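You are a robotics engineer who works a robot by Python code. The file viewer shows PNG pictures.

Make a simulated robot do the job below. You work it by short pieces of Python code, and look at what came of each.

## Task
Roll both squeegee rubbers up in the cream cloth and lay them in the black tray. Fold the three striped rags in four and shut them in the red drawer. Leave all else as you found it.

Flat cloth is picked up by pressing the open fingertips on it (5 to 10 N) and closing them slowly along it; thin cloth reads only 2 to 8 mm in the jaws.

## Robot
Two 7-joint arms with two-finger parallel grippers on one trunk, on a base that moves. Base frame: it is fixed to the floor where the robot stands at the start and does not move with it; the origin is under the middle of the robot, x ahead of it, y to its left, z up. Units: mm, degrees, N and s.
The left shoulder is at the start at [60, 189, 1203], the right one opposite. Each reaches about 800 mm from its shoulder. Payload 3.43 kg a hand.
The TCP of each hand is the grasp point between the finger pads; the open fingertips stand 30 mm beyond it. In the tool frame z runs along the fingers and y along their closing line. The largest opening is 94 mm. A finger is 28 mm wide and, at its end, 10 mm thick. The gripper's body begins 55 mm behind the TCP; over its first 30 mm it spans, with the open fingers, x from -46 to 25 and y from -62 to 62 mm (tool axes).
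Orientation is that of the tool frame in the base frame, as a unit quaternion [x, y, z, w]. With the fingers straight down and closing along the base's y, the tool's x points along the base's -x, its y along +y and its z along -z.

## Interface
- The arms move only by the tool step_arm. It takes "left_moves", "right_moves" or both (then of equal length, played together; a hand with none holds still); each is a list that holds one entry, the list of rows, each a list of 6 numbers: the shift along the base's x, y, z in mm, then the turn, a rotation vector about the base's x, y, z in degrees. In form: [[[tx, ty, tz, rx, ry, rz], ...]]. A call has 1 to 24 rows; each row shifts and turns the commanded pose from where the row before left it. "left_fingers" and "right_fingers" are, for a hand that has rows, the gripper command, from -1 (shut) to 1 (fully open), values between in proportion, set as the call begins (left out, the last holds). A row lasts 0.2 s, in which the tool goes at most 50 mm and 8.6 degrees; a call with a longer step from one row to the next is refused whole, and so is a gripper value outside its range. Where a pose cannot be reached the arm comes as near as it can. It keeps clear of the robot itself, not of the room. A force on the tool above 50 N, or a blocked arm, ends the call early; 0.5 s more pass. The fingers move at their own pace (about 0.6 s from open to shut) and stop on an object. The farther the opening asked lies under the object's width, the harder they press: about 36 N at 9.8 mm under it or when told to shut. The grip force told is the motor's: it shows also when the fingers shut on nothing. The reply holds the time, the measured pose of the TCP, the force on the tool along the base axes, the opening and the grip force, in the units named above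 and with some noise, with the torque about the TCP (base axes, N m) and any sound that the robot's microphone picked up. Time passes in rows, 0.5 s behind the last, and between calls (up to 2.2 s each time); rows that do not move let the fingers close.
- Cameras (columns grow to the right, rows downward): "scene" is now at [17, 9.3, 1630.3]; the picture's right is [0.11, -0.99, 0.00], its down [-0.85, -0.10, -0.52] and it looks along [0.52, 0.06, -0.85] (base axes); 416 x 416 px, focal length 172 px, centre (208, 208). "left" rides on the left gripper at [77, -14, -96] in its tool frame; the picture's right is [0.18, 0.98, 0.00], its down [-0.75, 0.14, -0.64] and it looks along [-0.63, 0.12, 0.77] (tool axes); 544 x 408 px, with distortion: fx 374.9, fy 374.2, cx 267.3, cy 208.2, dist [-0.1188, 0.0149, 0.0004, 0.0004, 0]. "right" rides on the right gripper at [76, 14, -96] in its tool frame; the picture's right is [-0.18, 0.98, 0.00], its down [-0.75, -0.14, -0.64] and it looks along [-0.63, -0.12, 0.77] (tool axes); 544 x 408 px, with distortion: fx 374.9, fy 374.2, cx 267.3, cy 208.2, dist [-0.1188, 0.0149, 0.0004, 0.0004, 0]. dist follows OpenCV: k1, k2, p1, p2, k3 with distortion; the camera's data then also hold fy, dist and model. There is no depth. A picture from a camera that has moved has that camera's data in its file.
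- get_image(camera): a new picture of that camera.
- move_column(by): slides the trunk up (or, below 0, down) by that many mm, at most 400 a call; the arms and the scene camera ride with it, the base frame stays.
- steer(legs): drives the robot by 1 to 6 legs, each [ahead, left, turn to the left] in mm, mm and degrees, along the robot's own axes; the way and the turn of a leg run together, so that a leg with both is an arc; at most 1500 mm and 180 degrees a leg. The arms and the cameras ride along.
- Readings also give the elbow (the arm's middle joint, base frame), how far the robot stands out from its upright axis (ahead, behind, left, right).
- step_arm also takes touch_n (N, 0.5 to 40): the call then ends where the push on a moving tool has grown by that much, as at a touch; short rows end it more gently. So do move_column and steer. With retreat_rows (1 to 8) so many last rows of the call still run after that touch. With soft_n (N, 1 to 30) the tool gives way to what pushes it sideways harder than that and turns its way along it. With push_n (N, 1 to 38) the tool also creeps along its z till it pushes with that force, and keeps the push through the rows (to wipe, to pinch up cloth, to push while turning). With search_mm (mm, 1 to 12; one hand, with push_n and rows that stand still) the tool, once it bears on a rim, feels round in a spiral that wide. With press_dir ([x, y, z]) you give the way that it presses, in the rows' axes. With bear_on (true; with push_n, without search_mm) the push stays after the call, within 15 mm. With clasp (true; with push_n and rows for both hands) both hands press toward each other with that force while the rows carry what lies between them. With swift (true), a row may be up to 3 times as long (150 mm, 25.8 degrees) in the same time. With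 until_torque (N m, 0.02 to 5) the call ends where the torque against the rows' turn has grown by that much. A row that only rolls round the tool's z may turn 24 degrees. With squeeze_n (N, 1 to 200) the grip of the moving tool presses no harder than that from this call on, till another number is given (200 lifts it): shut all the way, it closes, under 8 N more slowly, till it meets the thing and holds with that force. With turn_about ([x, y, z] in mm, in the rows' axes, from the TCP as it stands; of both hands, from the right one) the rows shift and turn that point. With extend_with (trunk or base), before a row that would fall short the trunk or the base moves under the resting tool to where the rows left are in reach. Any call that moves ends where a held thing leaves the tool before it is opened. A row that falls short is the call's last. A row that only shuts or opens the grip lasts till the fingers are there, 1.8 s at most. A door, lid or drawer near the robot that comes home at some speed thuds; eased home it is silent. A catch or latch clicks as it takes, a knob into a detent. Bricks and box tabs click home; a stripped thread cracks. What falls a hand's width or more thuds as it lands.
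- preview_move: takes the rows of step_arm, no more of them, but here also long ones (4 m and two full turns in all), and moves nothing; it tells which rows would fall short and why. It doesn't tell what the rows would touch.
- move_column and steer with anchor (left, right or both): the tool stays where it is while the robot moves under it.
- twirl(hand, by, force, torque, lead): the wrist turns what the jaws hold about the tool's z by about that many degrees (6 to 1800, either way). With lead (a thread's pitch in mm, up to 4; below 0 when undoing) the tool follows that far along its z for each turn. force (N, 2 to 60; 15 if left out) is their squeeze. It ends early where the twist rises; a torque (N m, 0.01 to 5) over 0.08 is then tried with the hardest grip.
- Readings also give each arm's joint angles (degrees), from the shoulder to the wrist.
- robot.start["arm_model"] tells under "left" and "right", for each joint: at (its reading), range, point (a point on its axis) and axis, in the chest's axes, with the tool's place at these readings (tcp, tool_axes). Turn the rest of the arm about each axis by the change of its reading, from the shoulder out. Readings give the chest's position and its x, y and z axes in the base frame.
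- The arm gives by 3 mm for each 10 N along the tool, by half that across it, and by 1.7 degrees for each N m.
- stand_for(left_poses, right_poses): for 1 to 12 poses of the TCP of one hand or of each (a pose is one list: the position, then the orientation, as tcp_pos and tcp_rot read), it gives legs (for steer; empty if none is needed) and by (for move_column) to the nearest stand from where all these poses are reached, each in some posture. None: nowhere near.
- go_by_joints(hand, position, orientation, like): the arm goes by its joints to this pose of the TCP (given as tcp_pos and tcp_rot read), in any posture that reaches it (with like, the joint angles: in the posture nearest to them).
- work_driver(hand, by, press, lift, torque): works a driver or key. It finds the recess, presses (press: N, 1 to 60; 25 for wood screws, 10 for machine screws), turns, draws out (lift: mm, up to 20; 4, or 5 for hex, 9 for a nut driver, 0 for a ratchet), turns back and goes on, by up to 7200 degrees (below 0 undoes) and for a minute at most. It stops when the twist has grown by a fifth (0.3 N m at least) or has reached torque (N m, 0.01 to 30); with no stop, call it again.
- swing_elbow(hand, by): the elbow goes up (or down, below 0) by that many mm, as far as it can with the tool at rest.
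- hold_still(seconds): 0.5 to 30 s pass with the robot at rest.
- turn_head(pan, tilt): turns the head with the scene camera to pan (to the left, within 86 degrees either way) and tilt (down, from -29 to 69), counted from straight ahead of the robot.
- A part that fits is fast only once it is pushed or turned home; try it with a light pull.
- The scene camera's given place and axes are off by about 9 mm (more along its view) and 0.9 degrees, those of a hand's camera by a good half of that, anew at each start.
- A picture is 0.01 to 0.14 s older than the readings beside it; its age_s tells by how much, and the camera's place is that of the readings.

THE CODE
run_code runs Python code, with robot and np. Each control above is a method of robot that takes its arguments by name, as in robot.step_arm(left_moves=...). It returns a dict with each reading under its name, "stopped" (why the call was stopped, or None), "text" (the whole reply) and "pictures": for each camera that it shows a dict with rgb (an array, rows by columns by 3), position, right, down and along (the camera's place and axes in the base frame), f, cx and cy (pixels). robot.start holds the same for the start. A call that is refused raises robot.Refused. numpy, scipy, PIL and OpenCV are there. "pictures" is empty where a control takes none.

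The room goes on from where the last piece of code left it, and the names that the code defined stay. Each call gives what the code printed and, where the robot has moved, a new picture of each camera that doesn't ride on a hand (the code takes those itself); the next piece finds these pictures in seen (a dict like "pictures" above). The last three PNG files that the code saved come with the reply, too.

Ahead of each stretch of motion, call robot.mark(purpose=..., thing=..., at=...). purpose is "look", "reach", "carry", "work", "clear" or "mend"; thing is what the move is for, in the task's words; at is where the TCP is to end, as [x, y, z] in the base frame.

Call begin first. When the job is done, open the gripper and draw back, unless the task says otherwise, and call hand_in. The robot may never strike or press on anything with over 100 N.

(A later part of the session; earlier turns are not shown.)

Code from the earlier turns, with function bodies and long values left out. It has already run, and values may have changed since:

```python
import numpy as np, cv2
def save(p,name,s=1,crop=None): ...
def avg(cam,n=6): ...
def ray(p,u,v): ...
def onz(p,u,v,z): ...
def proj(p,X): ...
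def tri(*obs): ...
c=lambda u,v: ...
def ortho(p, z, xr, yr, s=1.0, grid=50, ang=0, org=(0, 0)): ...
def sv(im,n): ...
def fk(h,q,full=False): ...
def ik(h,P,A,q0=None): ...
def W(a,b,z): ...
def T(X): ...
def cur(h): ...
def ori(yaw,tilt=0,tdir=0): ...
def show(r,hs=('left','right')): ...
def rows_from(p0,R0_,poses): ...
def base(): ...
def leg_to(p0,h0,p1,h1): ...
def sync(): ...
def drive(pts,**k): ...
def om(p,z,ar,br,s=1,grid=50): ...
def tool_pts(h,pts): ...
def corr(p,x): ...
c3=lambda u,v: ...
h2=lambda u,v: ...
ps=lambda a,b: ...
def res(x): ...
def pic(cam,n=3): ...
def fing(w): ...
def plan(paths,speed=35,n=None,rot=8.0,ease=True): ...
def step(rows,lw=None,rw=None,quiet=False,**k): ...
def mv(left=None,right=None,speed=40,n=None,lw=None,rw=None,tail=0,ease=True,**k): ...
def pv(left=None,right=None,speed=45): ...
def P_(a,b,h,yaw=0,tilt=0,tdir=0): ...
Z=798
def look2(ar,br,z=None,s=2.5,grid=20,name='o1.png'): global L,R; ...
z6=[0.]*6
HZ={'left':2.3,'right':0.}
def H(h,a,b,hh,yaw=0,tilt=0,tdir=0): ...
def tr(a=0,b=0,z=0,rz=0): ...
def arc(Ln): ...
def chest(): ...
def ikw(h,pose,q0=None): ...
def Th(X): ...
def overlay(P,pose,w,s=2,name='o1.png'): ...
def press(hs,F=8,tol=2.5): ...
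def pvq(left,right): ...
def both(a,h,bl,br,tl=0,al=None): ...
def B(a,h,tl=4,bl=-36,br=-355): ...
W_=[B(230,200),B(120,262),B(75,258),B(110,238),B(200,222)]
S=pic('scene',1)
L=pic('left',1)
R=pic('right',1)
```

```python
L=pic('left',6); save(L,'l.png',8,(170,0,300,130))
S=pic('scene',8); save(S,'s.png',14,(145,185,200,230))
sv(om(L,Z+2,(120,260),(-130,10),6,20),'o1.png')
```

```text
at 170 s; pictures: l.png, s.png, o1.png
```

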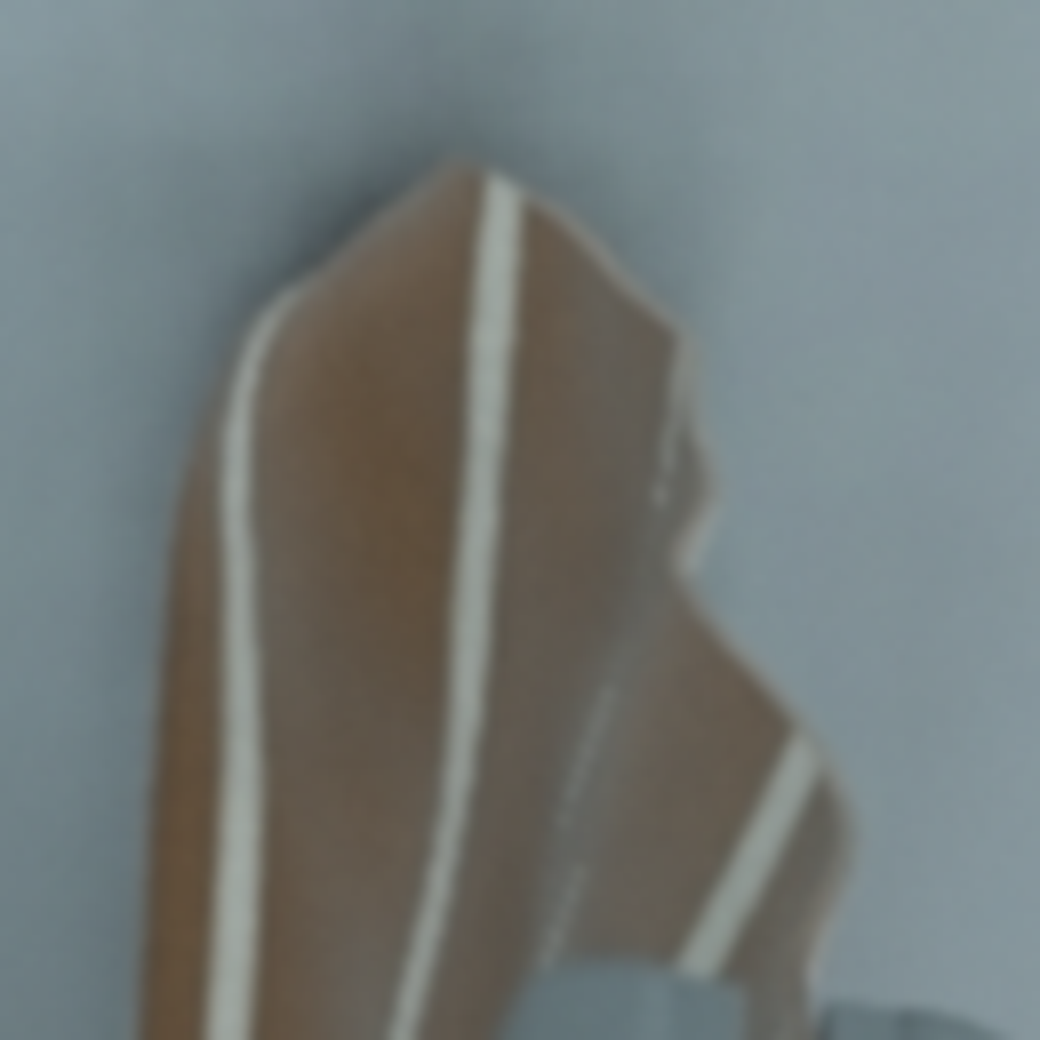

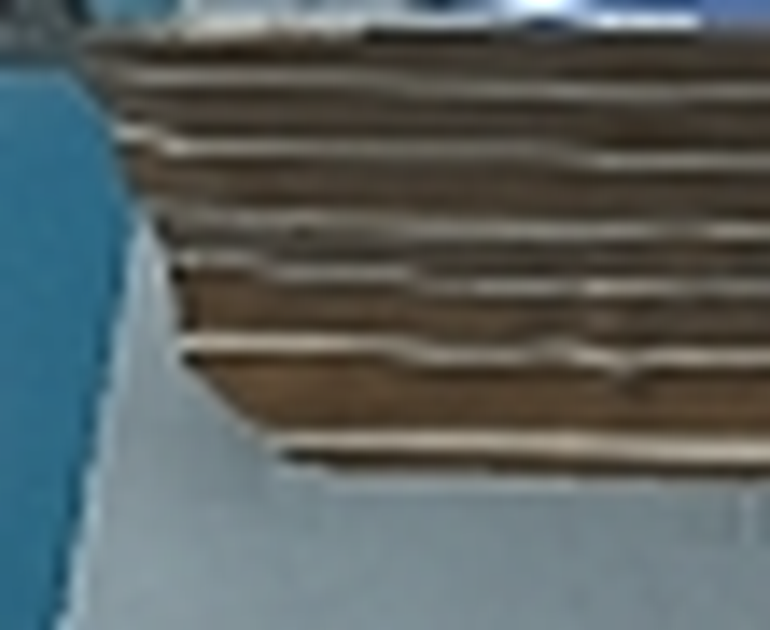

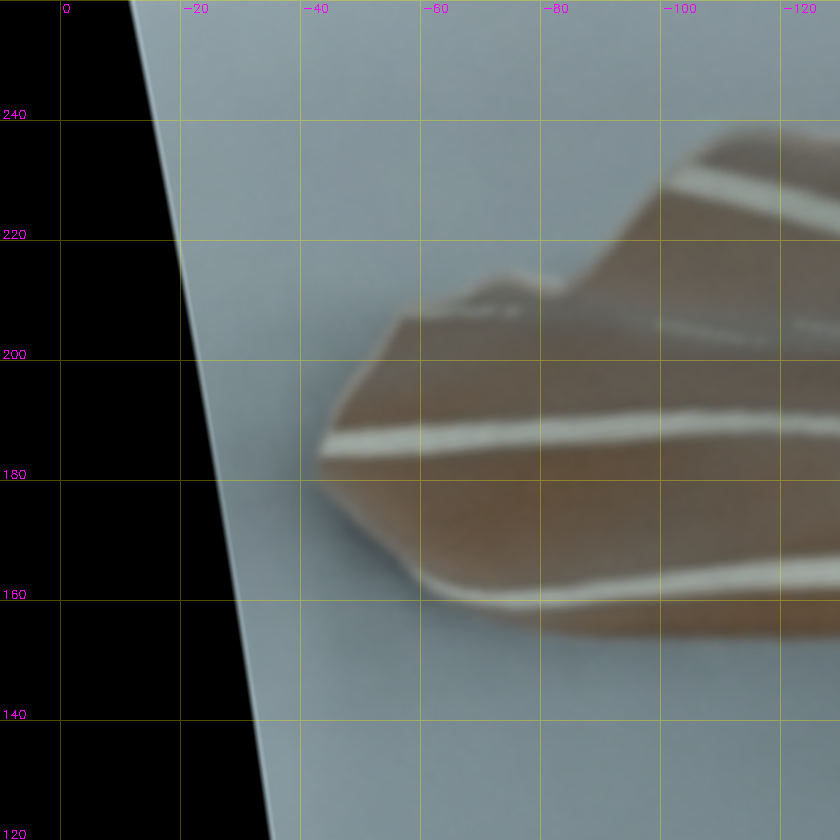

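```python
W_=[B(260,255),B(318,262),B(295,238),B(225,175),B(158,116)]
pv(left=[w[0] for w in W_],right=[w[1] for w in W_])
mv(left=[w[0] for w in W_],right=[w[1] for w in W_],speed=26)
S=pic('scene',2); L=pic('left',2); R=pic('right',2)
sv(np.hstack([L['rgb'],R['rgb']]),'lr.png'); save(S,'s.png',6,(130,120,290,260))
sv(np.hstack([om(L,Z+2,(100,380),(-400,10),2,20),om(R,Z+2,(100,380),(-400,10),2,20)]),'o1.png')
```

```text
10 every row is in reach
t 173.7 stopped: None
  left T [156.6 -36.7 942.5] F [ 0.   0.1 -0.3] w 2.2 g 22.0 q [14.1, 26.5, 32.7, 105.8, 4.9, 10.8, -109.5]
  right T [ 156.2 -354.7  948.5] F [ 0.6  0.4 -0.4] w 1.9 g 21.2 q [-23.7, 30.0, 27.3, 104.9, -6.4, 14.0, -60.1]
  > left joints allow a turn about the tool's z of: [60.0, -290.0]
  > right joints allow a turn about the tool's z of: [230.0, -110.0]
at 174 s; pictures: scene, lr.png, s.png, o1.png
```

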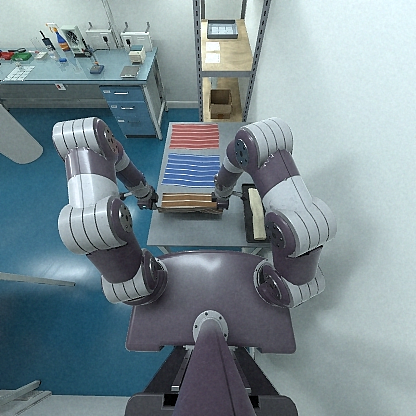

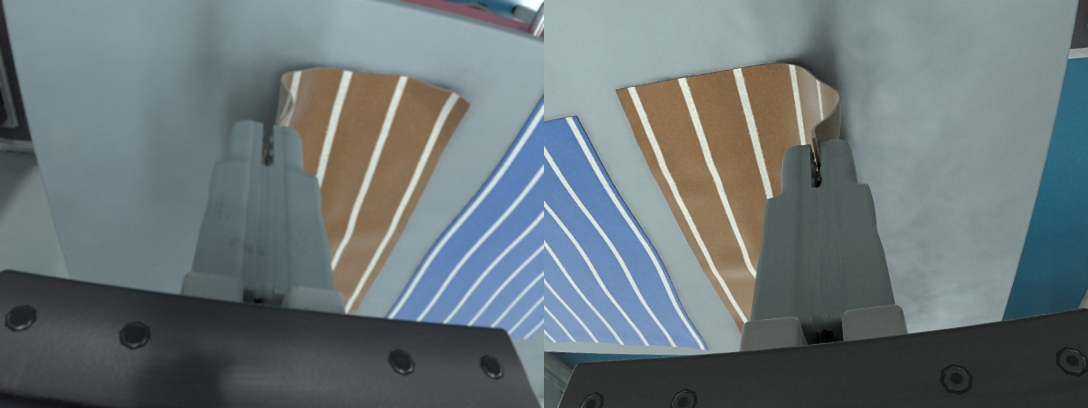

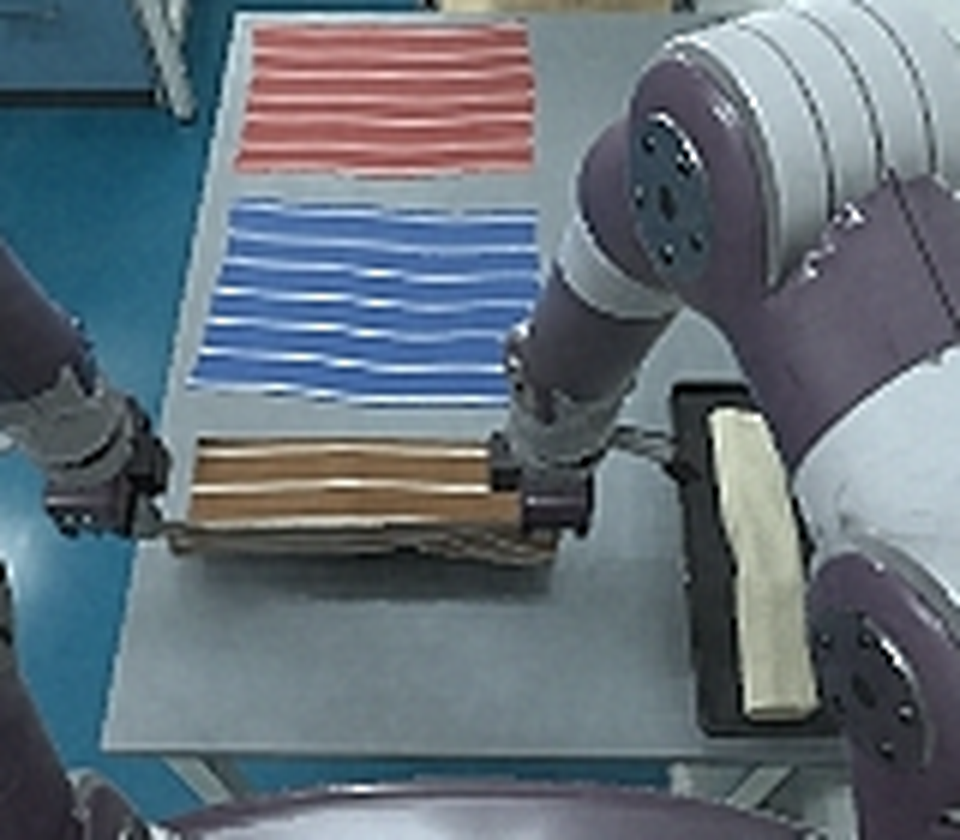

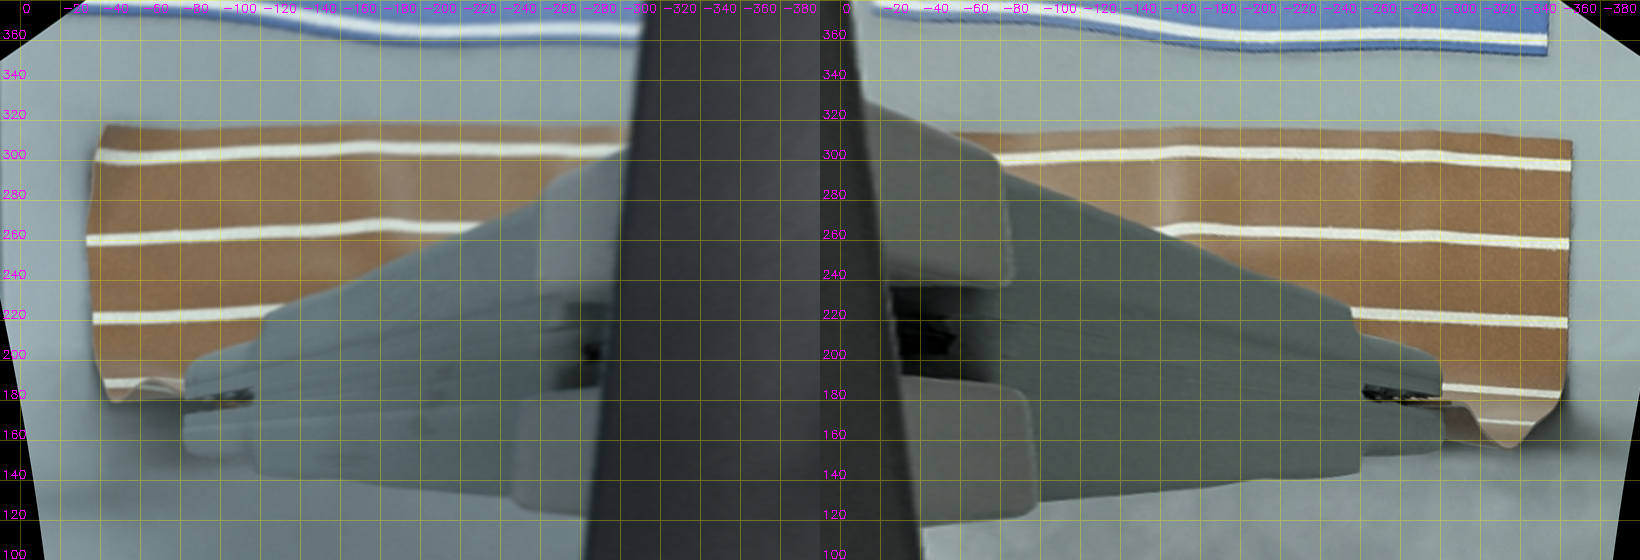

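```python
HZ['left']=2.6
def B2(a,h,tl=0,da=0): return H('left',a+da,-37,h,-90,tl,0),H('right',a,-354.5,h,90,tl,0)
W_=[B2(215,110,3),B2(264,80,0,1),B2(291,36,-3,3),B2(298,6,-5,4)]
pv(left=[w[0] for w in W_],right=[w[1] for w in W_])
robot.mark(purpose='work',thing='brown striped rag, first fold',at=W_[-1][1][0].tolist())
mv(left=[w[0] for w in W_],right=[w[1] for w in W_],speed=24)
look2((160,380),(-400,10),s=2)
S=pic('scene',4); sv(om(S,Z+4,(140,380),(-420,20),2.5,20),'o2.png')
```

```text
6 every row is in reach
t 176.5 stopped: None
  left T [303.3 -36.9 836.7] F [0.  0.3 0.5] w 2.2 g 22.7 q [9.3, 71.6, 13.8, 56.8, -0.7, 42.7, -98.9]
  right T [ 300.1 -354.3  834.2] F [0.9 0.3 3. ] w 1.9 g 21.3 q [-15.9, 75.1, 10.0, 55.3, 1.8, 44.2, -75.1]
  > left joints allow a turn about the tool's z of: [70.0, -270.0]
  > right joints allow a turn about the tool's z of: [240.0, -90.0]
at 176 s; pictures: scene, lr.png, o1.png, o2.png
```

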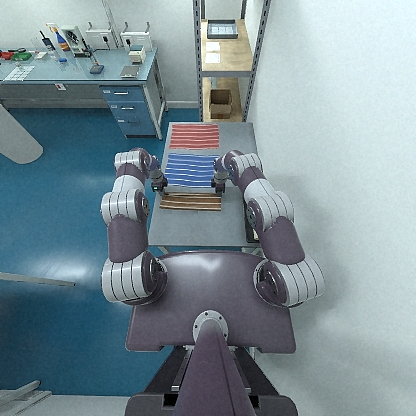

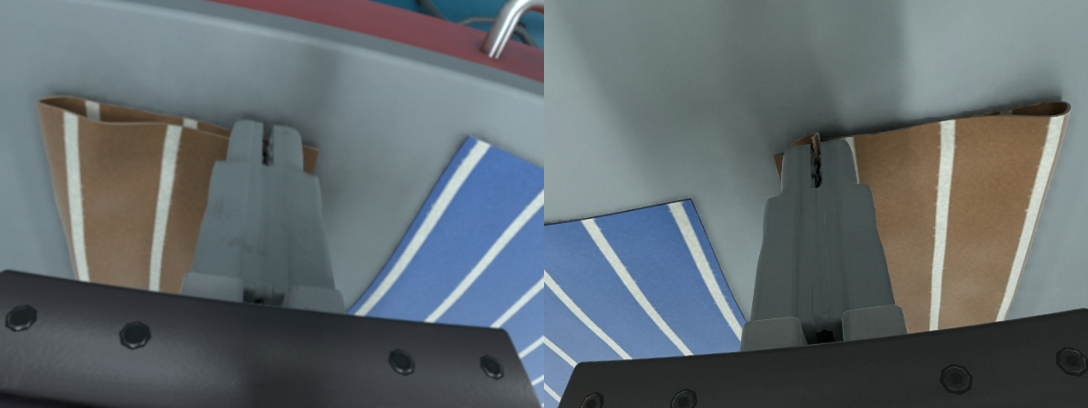

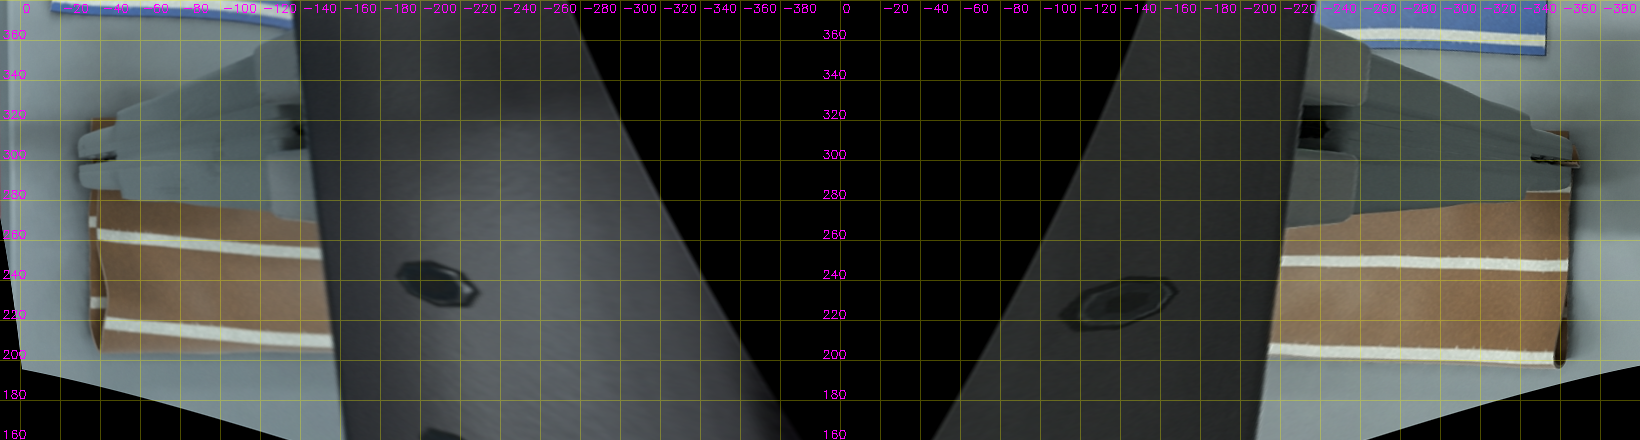

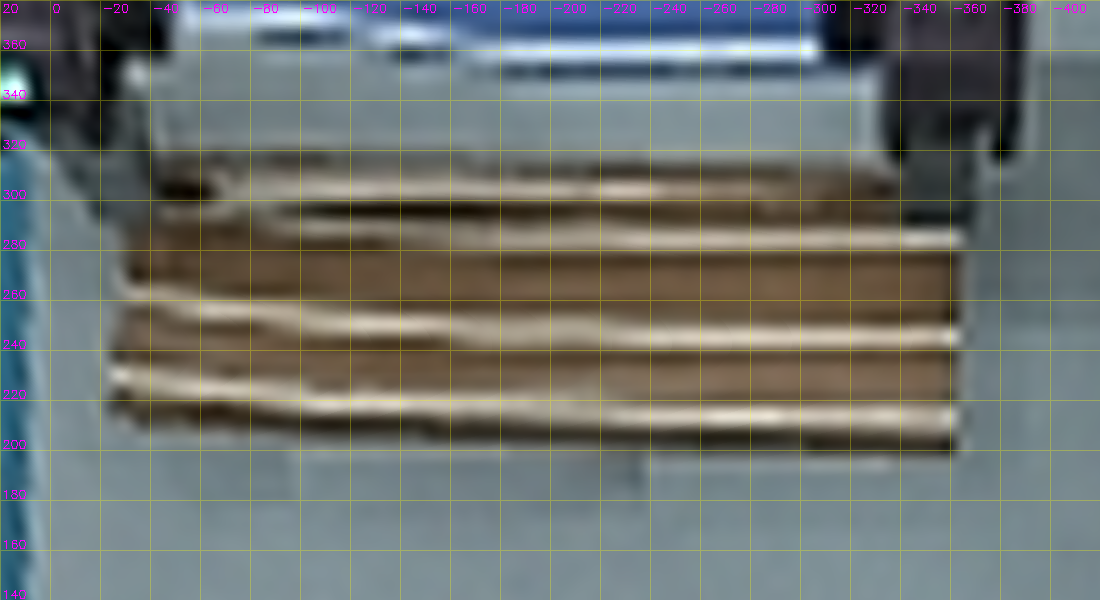

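```python
W_=[B2(280,24,-5,0),B2(268,34,-5,-2),B2(284,7.5,-5,-2)]
mv(left=[w[0] for w in W_],right=[w[1] for w in W_],speed=20)
look2((160,380),(-400,10),s=2)
```

```text
t 177.9 stopped: None
  left T [285.1 -37.3 837.8] F [-0.1  0.4  0.3] w 2.2 g 22.1 q [9.4, 67.1, 17.0, 62.2, -1.5, 38.5, -98.3]
  right T [ 287.  -354.9  834.2] F [0.1 0.8 1. ] w 1.9 g 21.5 q [-16.0, 71.9, 12.4, 59.2, 2.9, 41.3, -76.0]
  > left joints allow a turn about the tool's z of: [70.0, -270.0]
  > right joints allow a turn about the tool's z of: [240.0, -90.0]
at 178 s; pictures: scene, lr.png, o1.png
```

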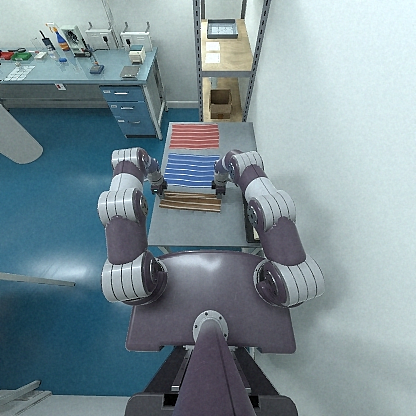

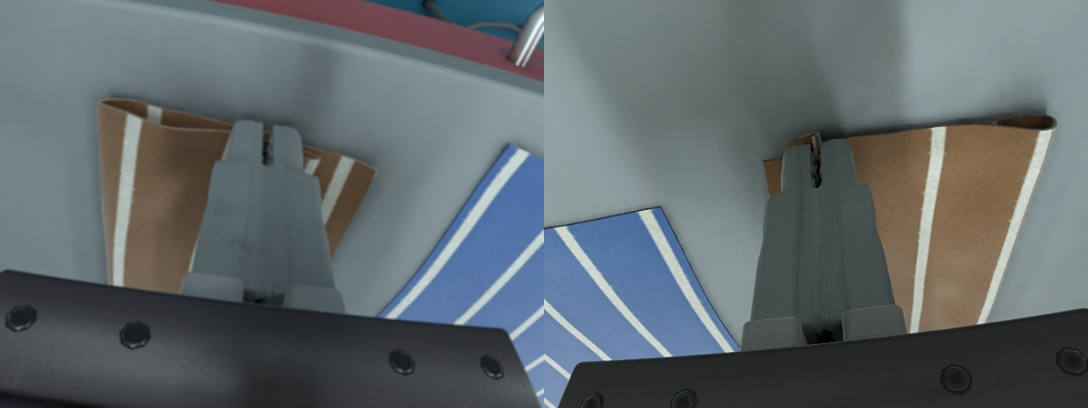

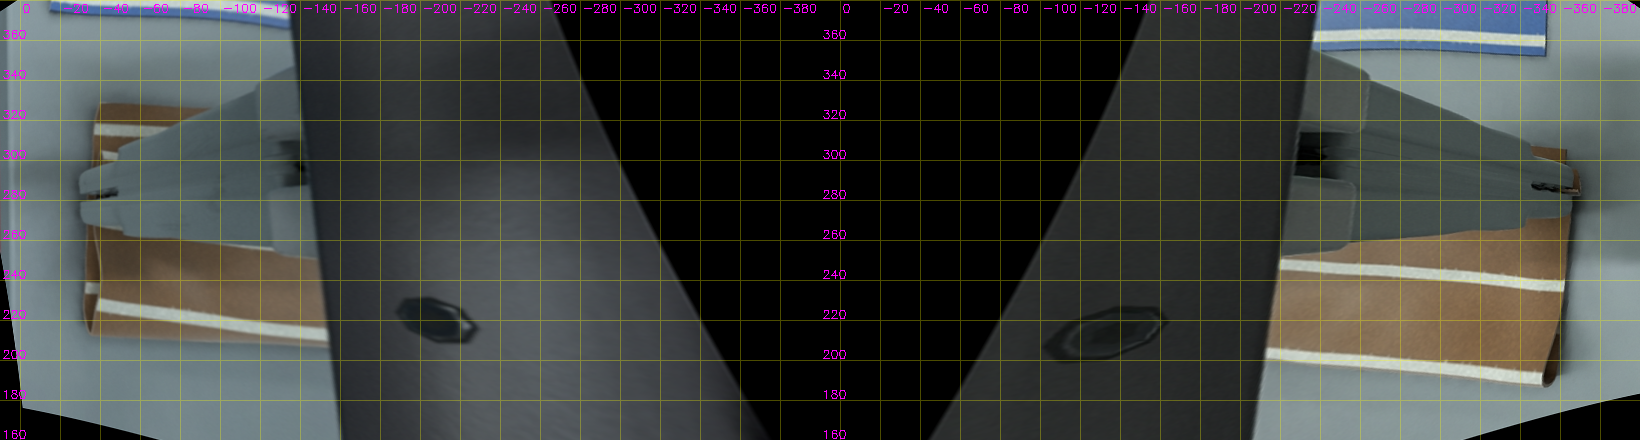

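```python
robot.mark(purpose='mend',thing='brown striped rag, first fold',at=W(277,-354,Z+37).tolist())
def B3(al,ar,h,tl=0): return H('left',al,-40,h,-93,tl,0),H('right',ar,-357,h,87,tl,0)
W_=[B3(278,265,50,-3),B3(235,215,92,0),B3(190,168,108,3)]
mv(left=[w[0] for w in W_],right=[w[1] for w in W_],speed=26)
look2((140,380),(-400,10),s=2)
```

```text
t 180.0 stopped: None
  left T [188.8 -39.2 938.9] F [0.1 0.  0.3] w 2.2 g 22.0 q [12.3, 31.2, 30.7, 98.0, 1.8, 17.3, -107.0]
  right T [ 166.  -357.2  935.8] F [0.4 0.1 0. ] w 1.9 g 21.9 q [-22.7, 32.5, 28.5, 100.6, -5.1, 15.6, -59.3]
  > left joints allow a turn about the tool's z of: [60.0, -280.0]
  > right joints allow a turn about the tool's z of: [230.0, -110.0]
at 180 s; pictures: scene, lr.png, o1.png
```

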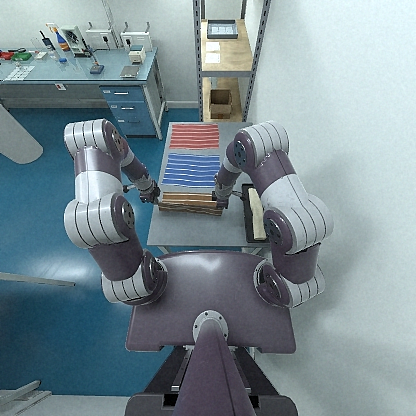

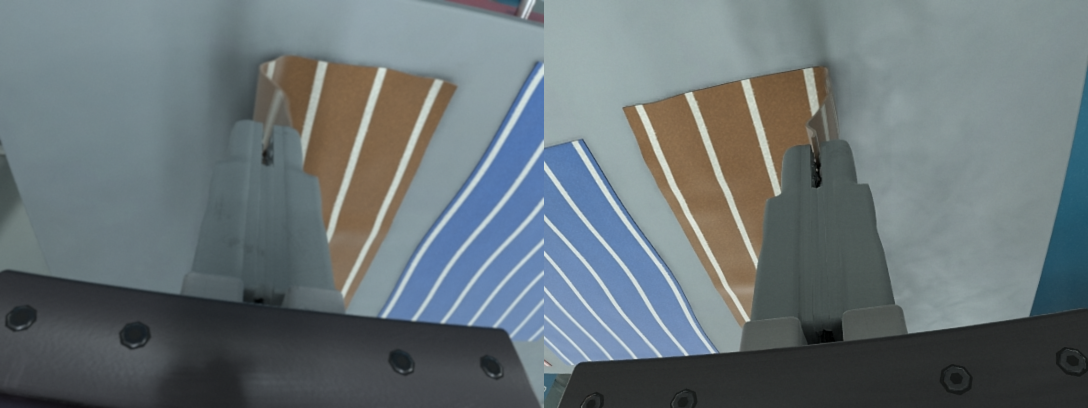

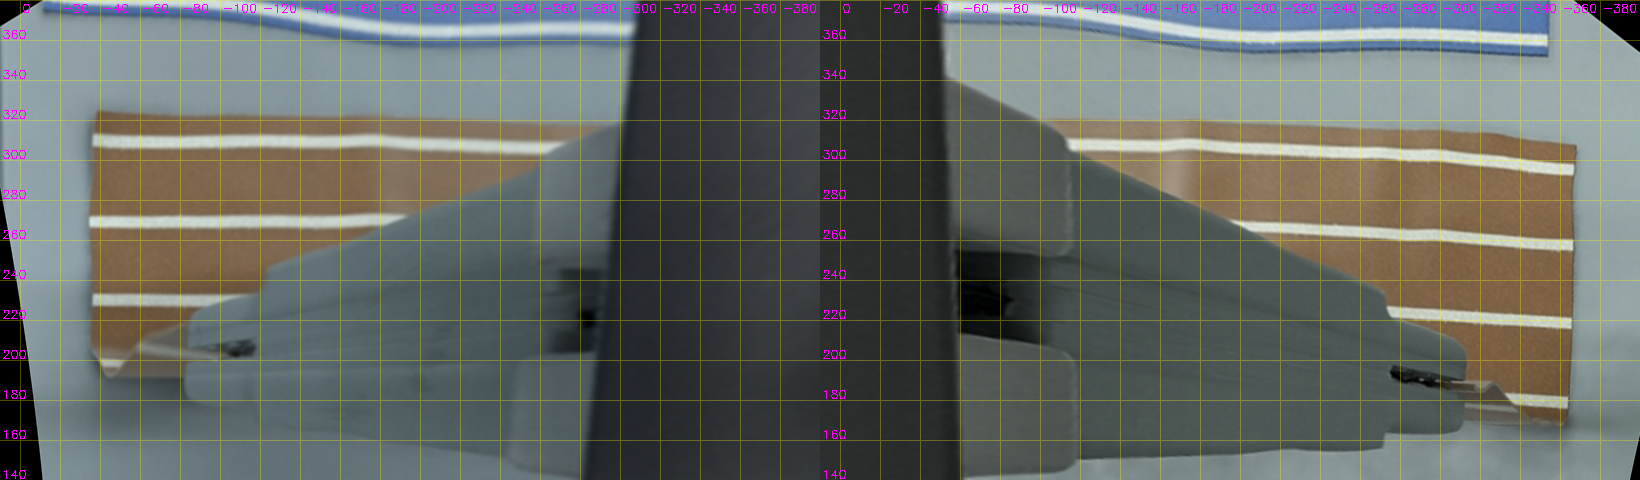

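```python
W_=[B3(232,216,94,1),B3(270,258,56,-2),B3(287,277,8,-4)]
robot.mark(purpose='work',thing='brown striped rag, first fold',at=W_[-1][1][0].tolist())
mv(left=[w[0] for w in W_],right=[w[1] for w in W_],speed=22)
step({'left':[tr(0,0,.5),z6],'right':[tr(0,0,.5),z6]},lw=24,rw=24)
look2((160,380),(-400,10),s=2)
```

```text
t 182.5 stopped: None
  left T [289.2 -40.  838.3] F [0.1 0.7 0.6] w 2.2 g 22.3 q [9.1, 66.1, 18.3, 62.3, -1.1, 36.4, -101.5]
  right T [ 279.4 -357.   835.5] F [ 0.7  0.3 -0.2] w 1.9 g 22.3 q [-16.4, 68.4, 15.4, 62.5, 1.9, 37.0, -72.3]
  > left joints allow a turn about the tool's z of: [70.0, -270.0]
  > right joints allow a turn about the tool's z of: [240.0, -100.0]
t 183.4 stopped: None
  left T [289.5 -40.4 838.1] F [0.4 0.6 0.2] w 24.3 g 0.0 q [9.0, 66.6, 17.9, 61.7, -1.2, 37.4, -101.4]
  right T [ 279.7 -357.3  835.6] F [ 0.2  0.  -0.2] w 23.8 g 0.0 q [-16.3, 68.8, 15.1, 62.0, 2.0, 38.0, -72.5]
  > left joints allow a turn about the tool's z of: [70.0, -270.0]
  > right joints allow a turn about the tool's z of: [240.0, -100.0]
at 183 s; pictures: scene, lr.png, o1.png
```

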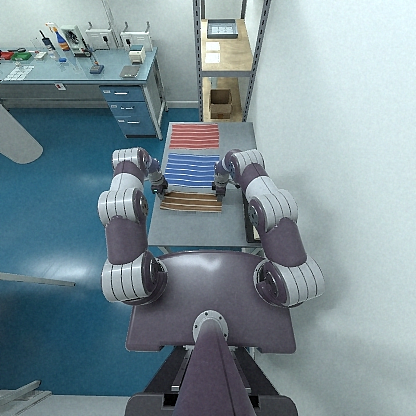

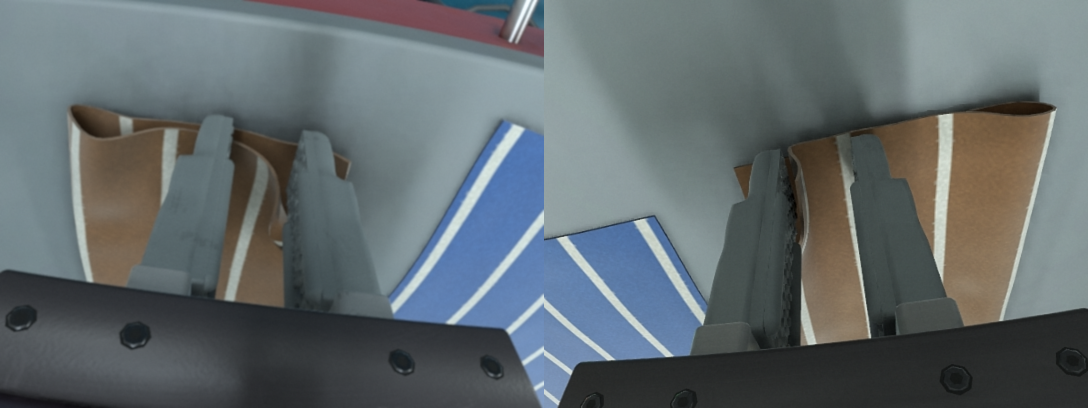

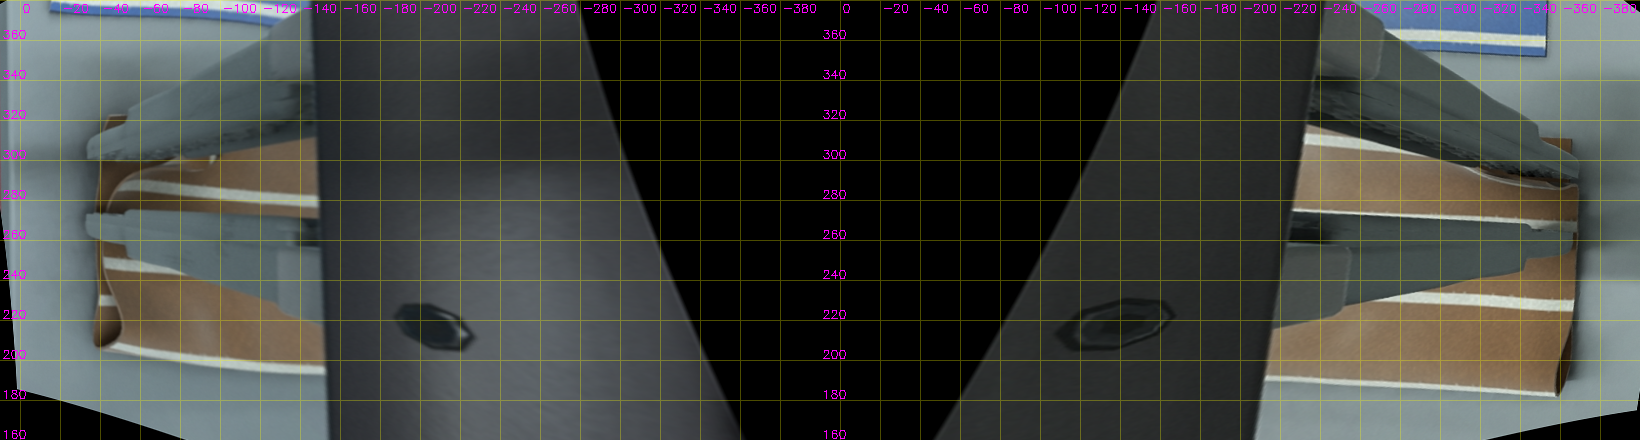

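```python
robot.mark(purpose='clear',thing='brown striped rag',at=W(250,-400,Z+150).tolist())
mv(left=[H('left',312,-40,11,-93,-4),H('left',330,-45,30,-92,-2),H('left',290,-110,120,-90),H('left',240,-190,130,-90)],
   right=[H('right',302,-357,11,87,-4),H('right',322,-357,30,88,-2),H('right',290,-385,120,90),H('right',240,-420,130,90)],speed=35,lw=30,rw=30)
S=pic('scene',4); sv(om(S,Z+4,(140,380),(-420,20),2.5,20),'o2.png')
```

```text
t 186.0 stopped: None
  left T [ 239.4 -190.3  961.2] F [0.2 0.6 0.4] w 30.2 g 0.0 q [-9.9, 36.6, 24.7, 87.0, -0.1, 31.5, -80.5]
  right T [ 239.3 -420.5  958.6] F [ 0.2  0.1 -0.3] w 29.9 g 0.2 q [-10.2, 38.2, 22.3, 88.7, 0.1, 30.6, -79.3]
  > left joints allow a turn about the tool's z of: [90.0, -250.0]
  > right joints allow a turn about the tool's z of: [250.0, -90.0]
at 186 s; pictures: scene, o2.png
```

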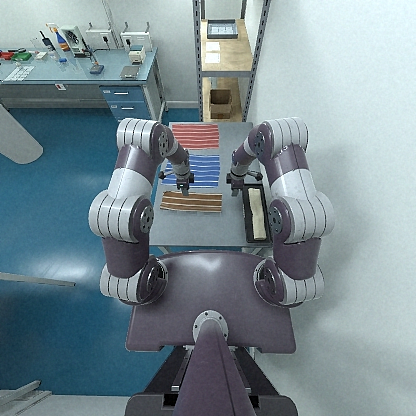

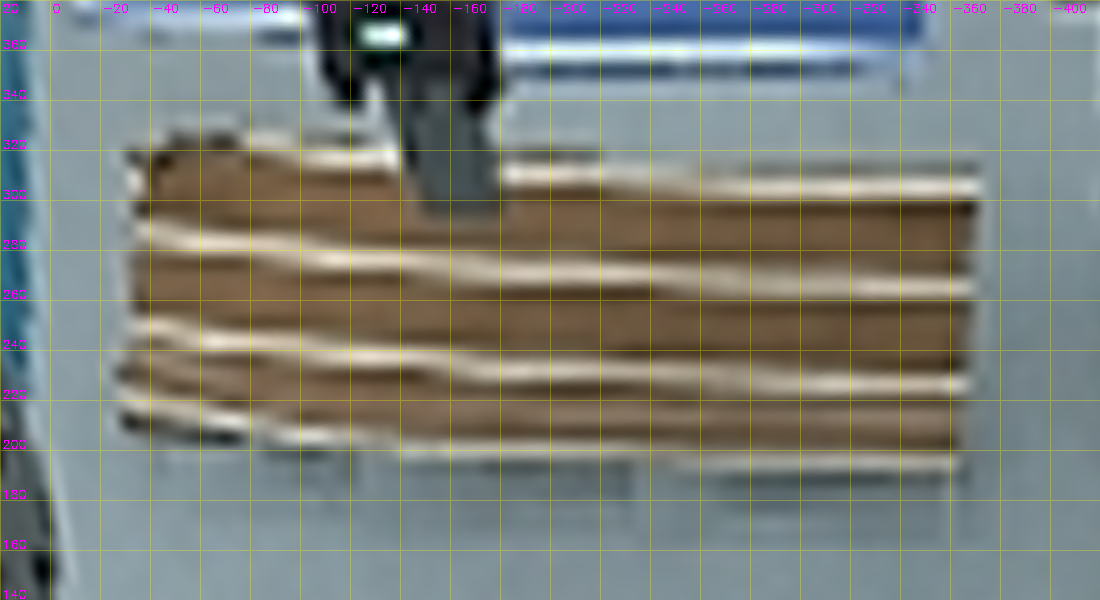

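```python
robot.mark(purpose='reach',thing='brown striped rag, far end for the second fold',at=W(196,-345,Z+33).tolist())
drive([(-285,50,-12),(-130,325,-55),(252,290,-90)])
S=pic('scene',6); sv(om(S,Z+4,(100,950),(-640,40),1.4,50),'o2.png')
look2((140,380),(-400,10),s=2)
```

```text
t 192.8 stopped: None
  left T [ 361.5 -200.7  961.3] F [ 0.5 -0.2  0.3] w 30.2 g 0.0 q [-9.9, 36.3, 24.9, 87.4, 0.0, 31.0, -80.6]
  right T [ 131.4 -197.9  958.2] F [ 0.  -0.1 -0.3] w 29.9 g 0.2 q [-10.2, 38.2, 22.2, 88.7, 0.1, 30.7, -79.3]
base [249.  277.8   0. ] -90.80000000000001
at 193 s; pictures: scene, o2.png, lr.png, o1.png
```

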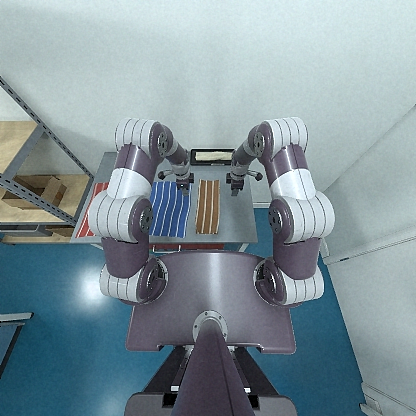

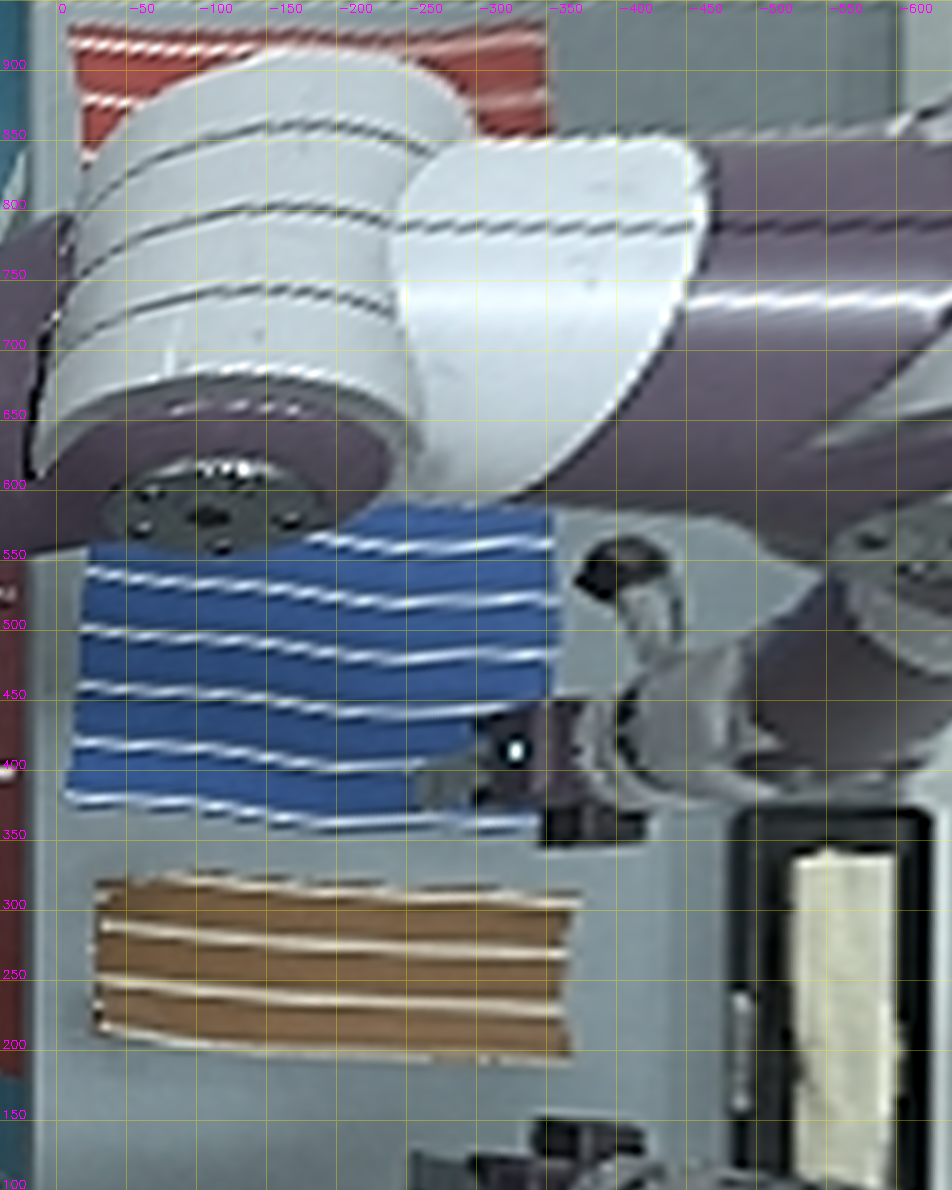

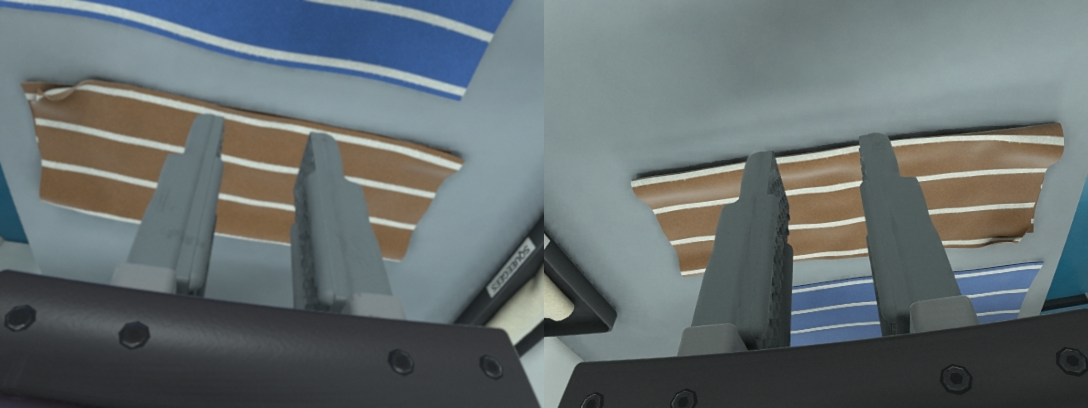

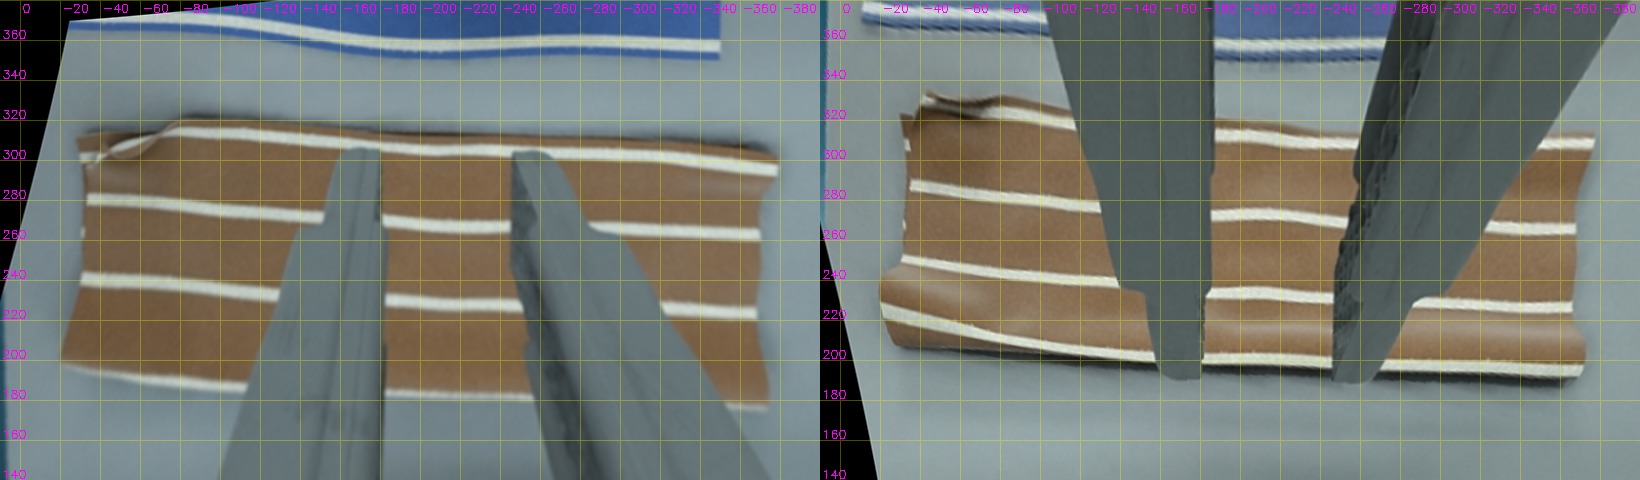

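```python
drive([(251,232,-90)])
def FL(a,b,h,dy=0,tl=0,td=-90): return H('left',a,b,h,180+dy,tl,td)
def FR(a,b,h,dy=0,tl=0,td=-90): return H('right',a,b,h,dy,tl,td)
lp=[FL(325,-310,90,-1),FL(305,-344,40,-1.5)]; rp=[FR(172,-310,90,-1),FR(195,-344,40,-1.5)]
pv(left=lp+[FL(305,-344,0,-1.5)],right=rp+[FR(195,-344,0,-1.5)])
mv(left=lp,right=rp,speed=35)
look2((160,350),(-420,-240),z=Z+3,s=4)
```

```text
t 194.3 stopped: None
  left T [ 370.1 -245.8  961.4] F [ 0.3 -0.7  0.4] w 30.2 g 0.2 q [-9.9, 36.2, 25.0, 87.5, 0.0, 30.9, -80.6]
  right T [ 140.  -246.8  958.4] F [-0.6 -0.4 -0.5] w 29.9 g 0.1 q [-10.2, 38.1, 22.3, 88.8, 0.1, 30.6, -79.3]
base [253.7 232.1   0. ] -89.69999999999999
6 every row is in reach
t 196.0 stopped: None
  left T [ 305.4 -343.   870.9] F [ 0.6 -0.2  0.3] w 30.2 g 0.2 q [-15.1, 71.6, 11.6, 51.0, -0.3, 45.9, -76.4]
  right T [ 194.8 -343.3  867.9] F [-0.6 -0.1 -0.1] w 29.9 g 0.0 q [-14.2, 72.3, 10.1, 52.6, -0.3, 45.1, -74.0]
  > left joints allow a turn about the tool's z of: [90.0, -250.0]
  > right joints allow a turn about the tool's z of: [240.0, -90.0]
at 196 s; pictures: scene, lr.png, o1.png
```

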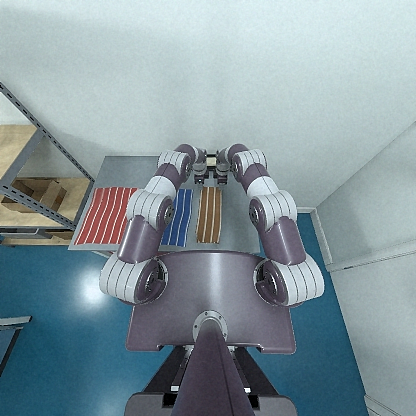

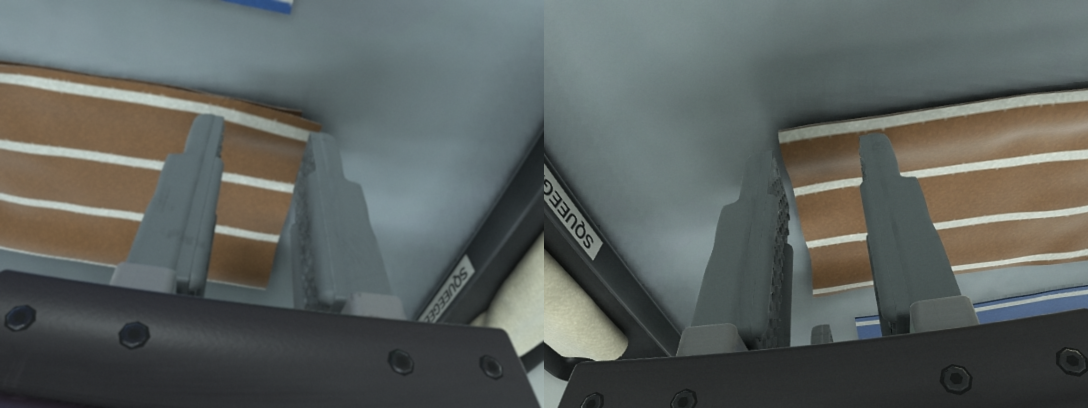

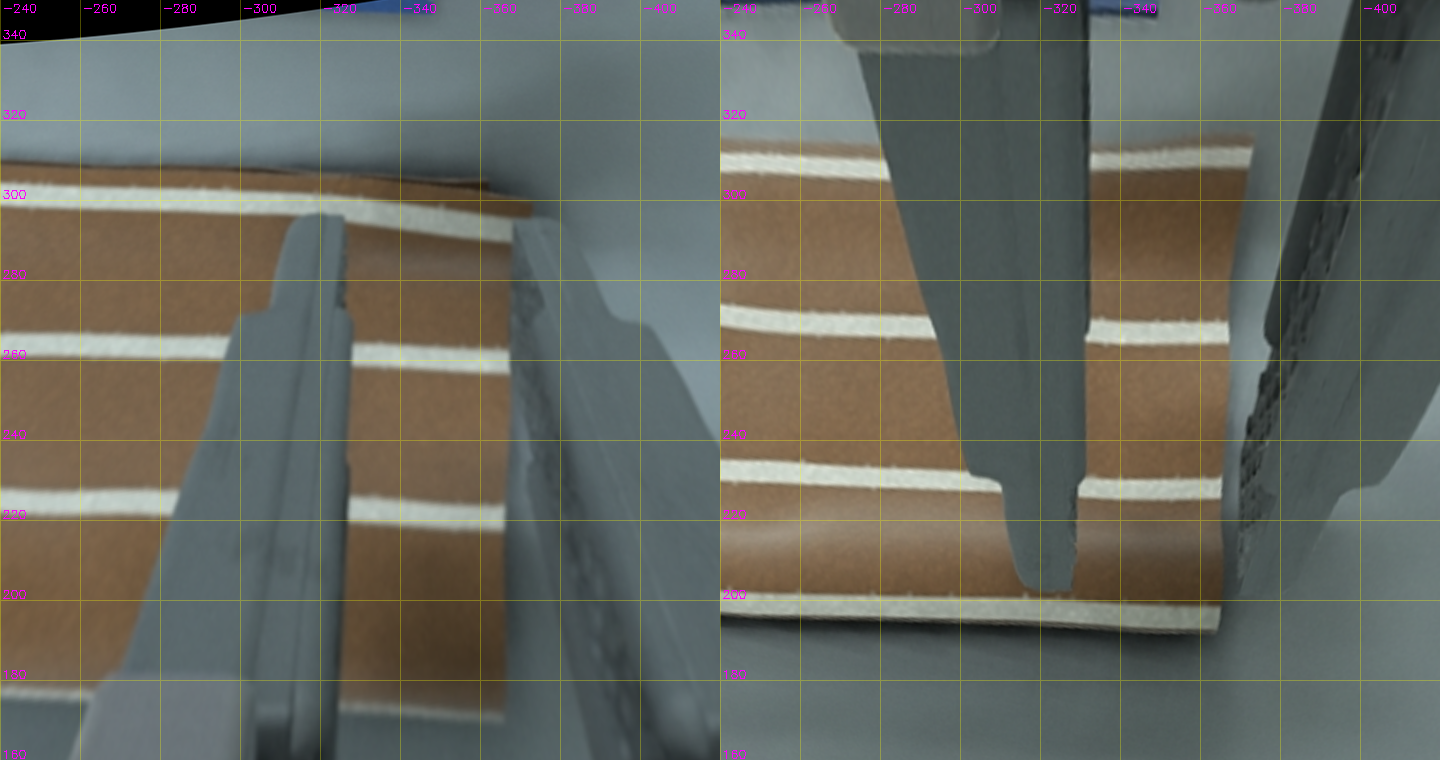

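```python
mv(left=[FL(301,-342,14,-1.5),FL(300.5,-341,0.5,-1.5)],right=[FR(195.5,-343,14,-1.5),FR(195.5,-343,0.5,-1.5)],speed=14,tail=1)
press(['left','right'])
step({'left':[z6]*2,'right':[z6]*2},lw=0,rw=0,squeeze_n=20)
look2((160,350),(-420,-240),z=Z+3,s=4)
```

```text
t 197.2 stopped: None
  left T [ 300.  -342.1  832.7] F [ 0.8 -0.8  4.2] w 30.2 g 0.0 q [-15.5, 78.9, 10.3, 45.6, 0.4, 45.0, -76.5]
  right T [ 195.6 -343.7  830.2] F [-0.2 -0.4  2.9] w 29.9 g 0.1 q [-14.1, 78.9, 9.4, 47.8, 0.3, 43.4, -74.0]
  > left joints allow a turn about the tool's z of: [90.0, -160.0]
  > right joints allow a turn about the tool's z of: [150.0, -90.0]
t 197.7 stopped: None
  left T [ 299.8 -341.9  832.5] F [ 1.3 -1.1  6.3] w 30.2 g 0.1 q [-15.5, 79.0, 10.3, 45.5, 0.4, 45.0, -76.5]
  right T [ 195.7 -343.9  830. ] F [-0.7  0.4  6. ] w 29.9 g 0.1 q [-14.1, 79.2, 9.3, 47.5, 0.4, 43.6, -74.0]
  > left joints allow a turn about the tool's z of: [90.0, -160.0]
  > right joints allow a turn about the tool's z of: [150.0, -90.0]
t 203.1 stopped: None
  left T [ 299.7 -342.   832.6] F [ 1.6 -0.4  6.8] w 2.6 g 22.5 q [-15.5, 78.7, 10.5, 45.8, 0.4, 44.6, -76.6]
  right T [ 196.  -344.2  830.3] F [-0.7 -0.9  6.4] w 0.0 g 2.2 q [-14.2, 78.9, 9.4, 47.7, 0.4, 43.3, -74.3]
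  > left joints allow a turn about the tool's z of: [90.0, -160.0]
  > right joints allow a turn about the tool's z of: [150.0, -90.0]
at 203 s; pictures: scene, lr.png, o1.png
```

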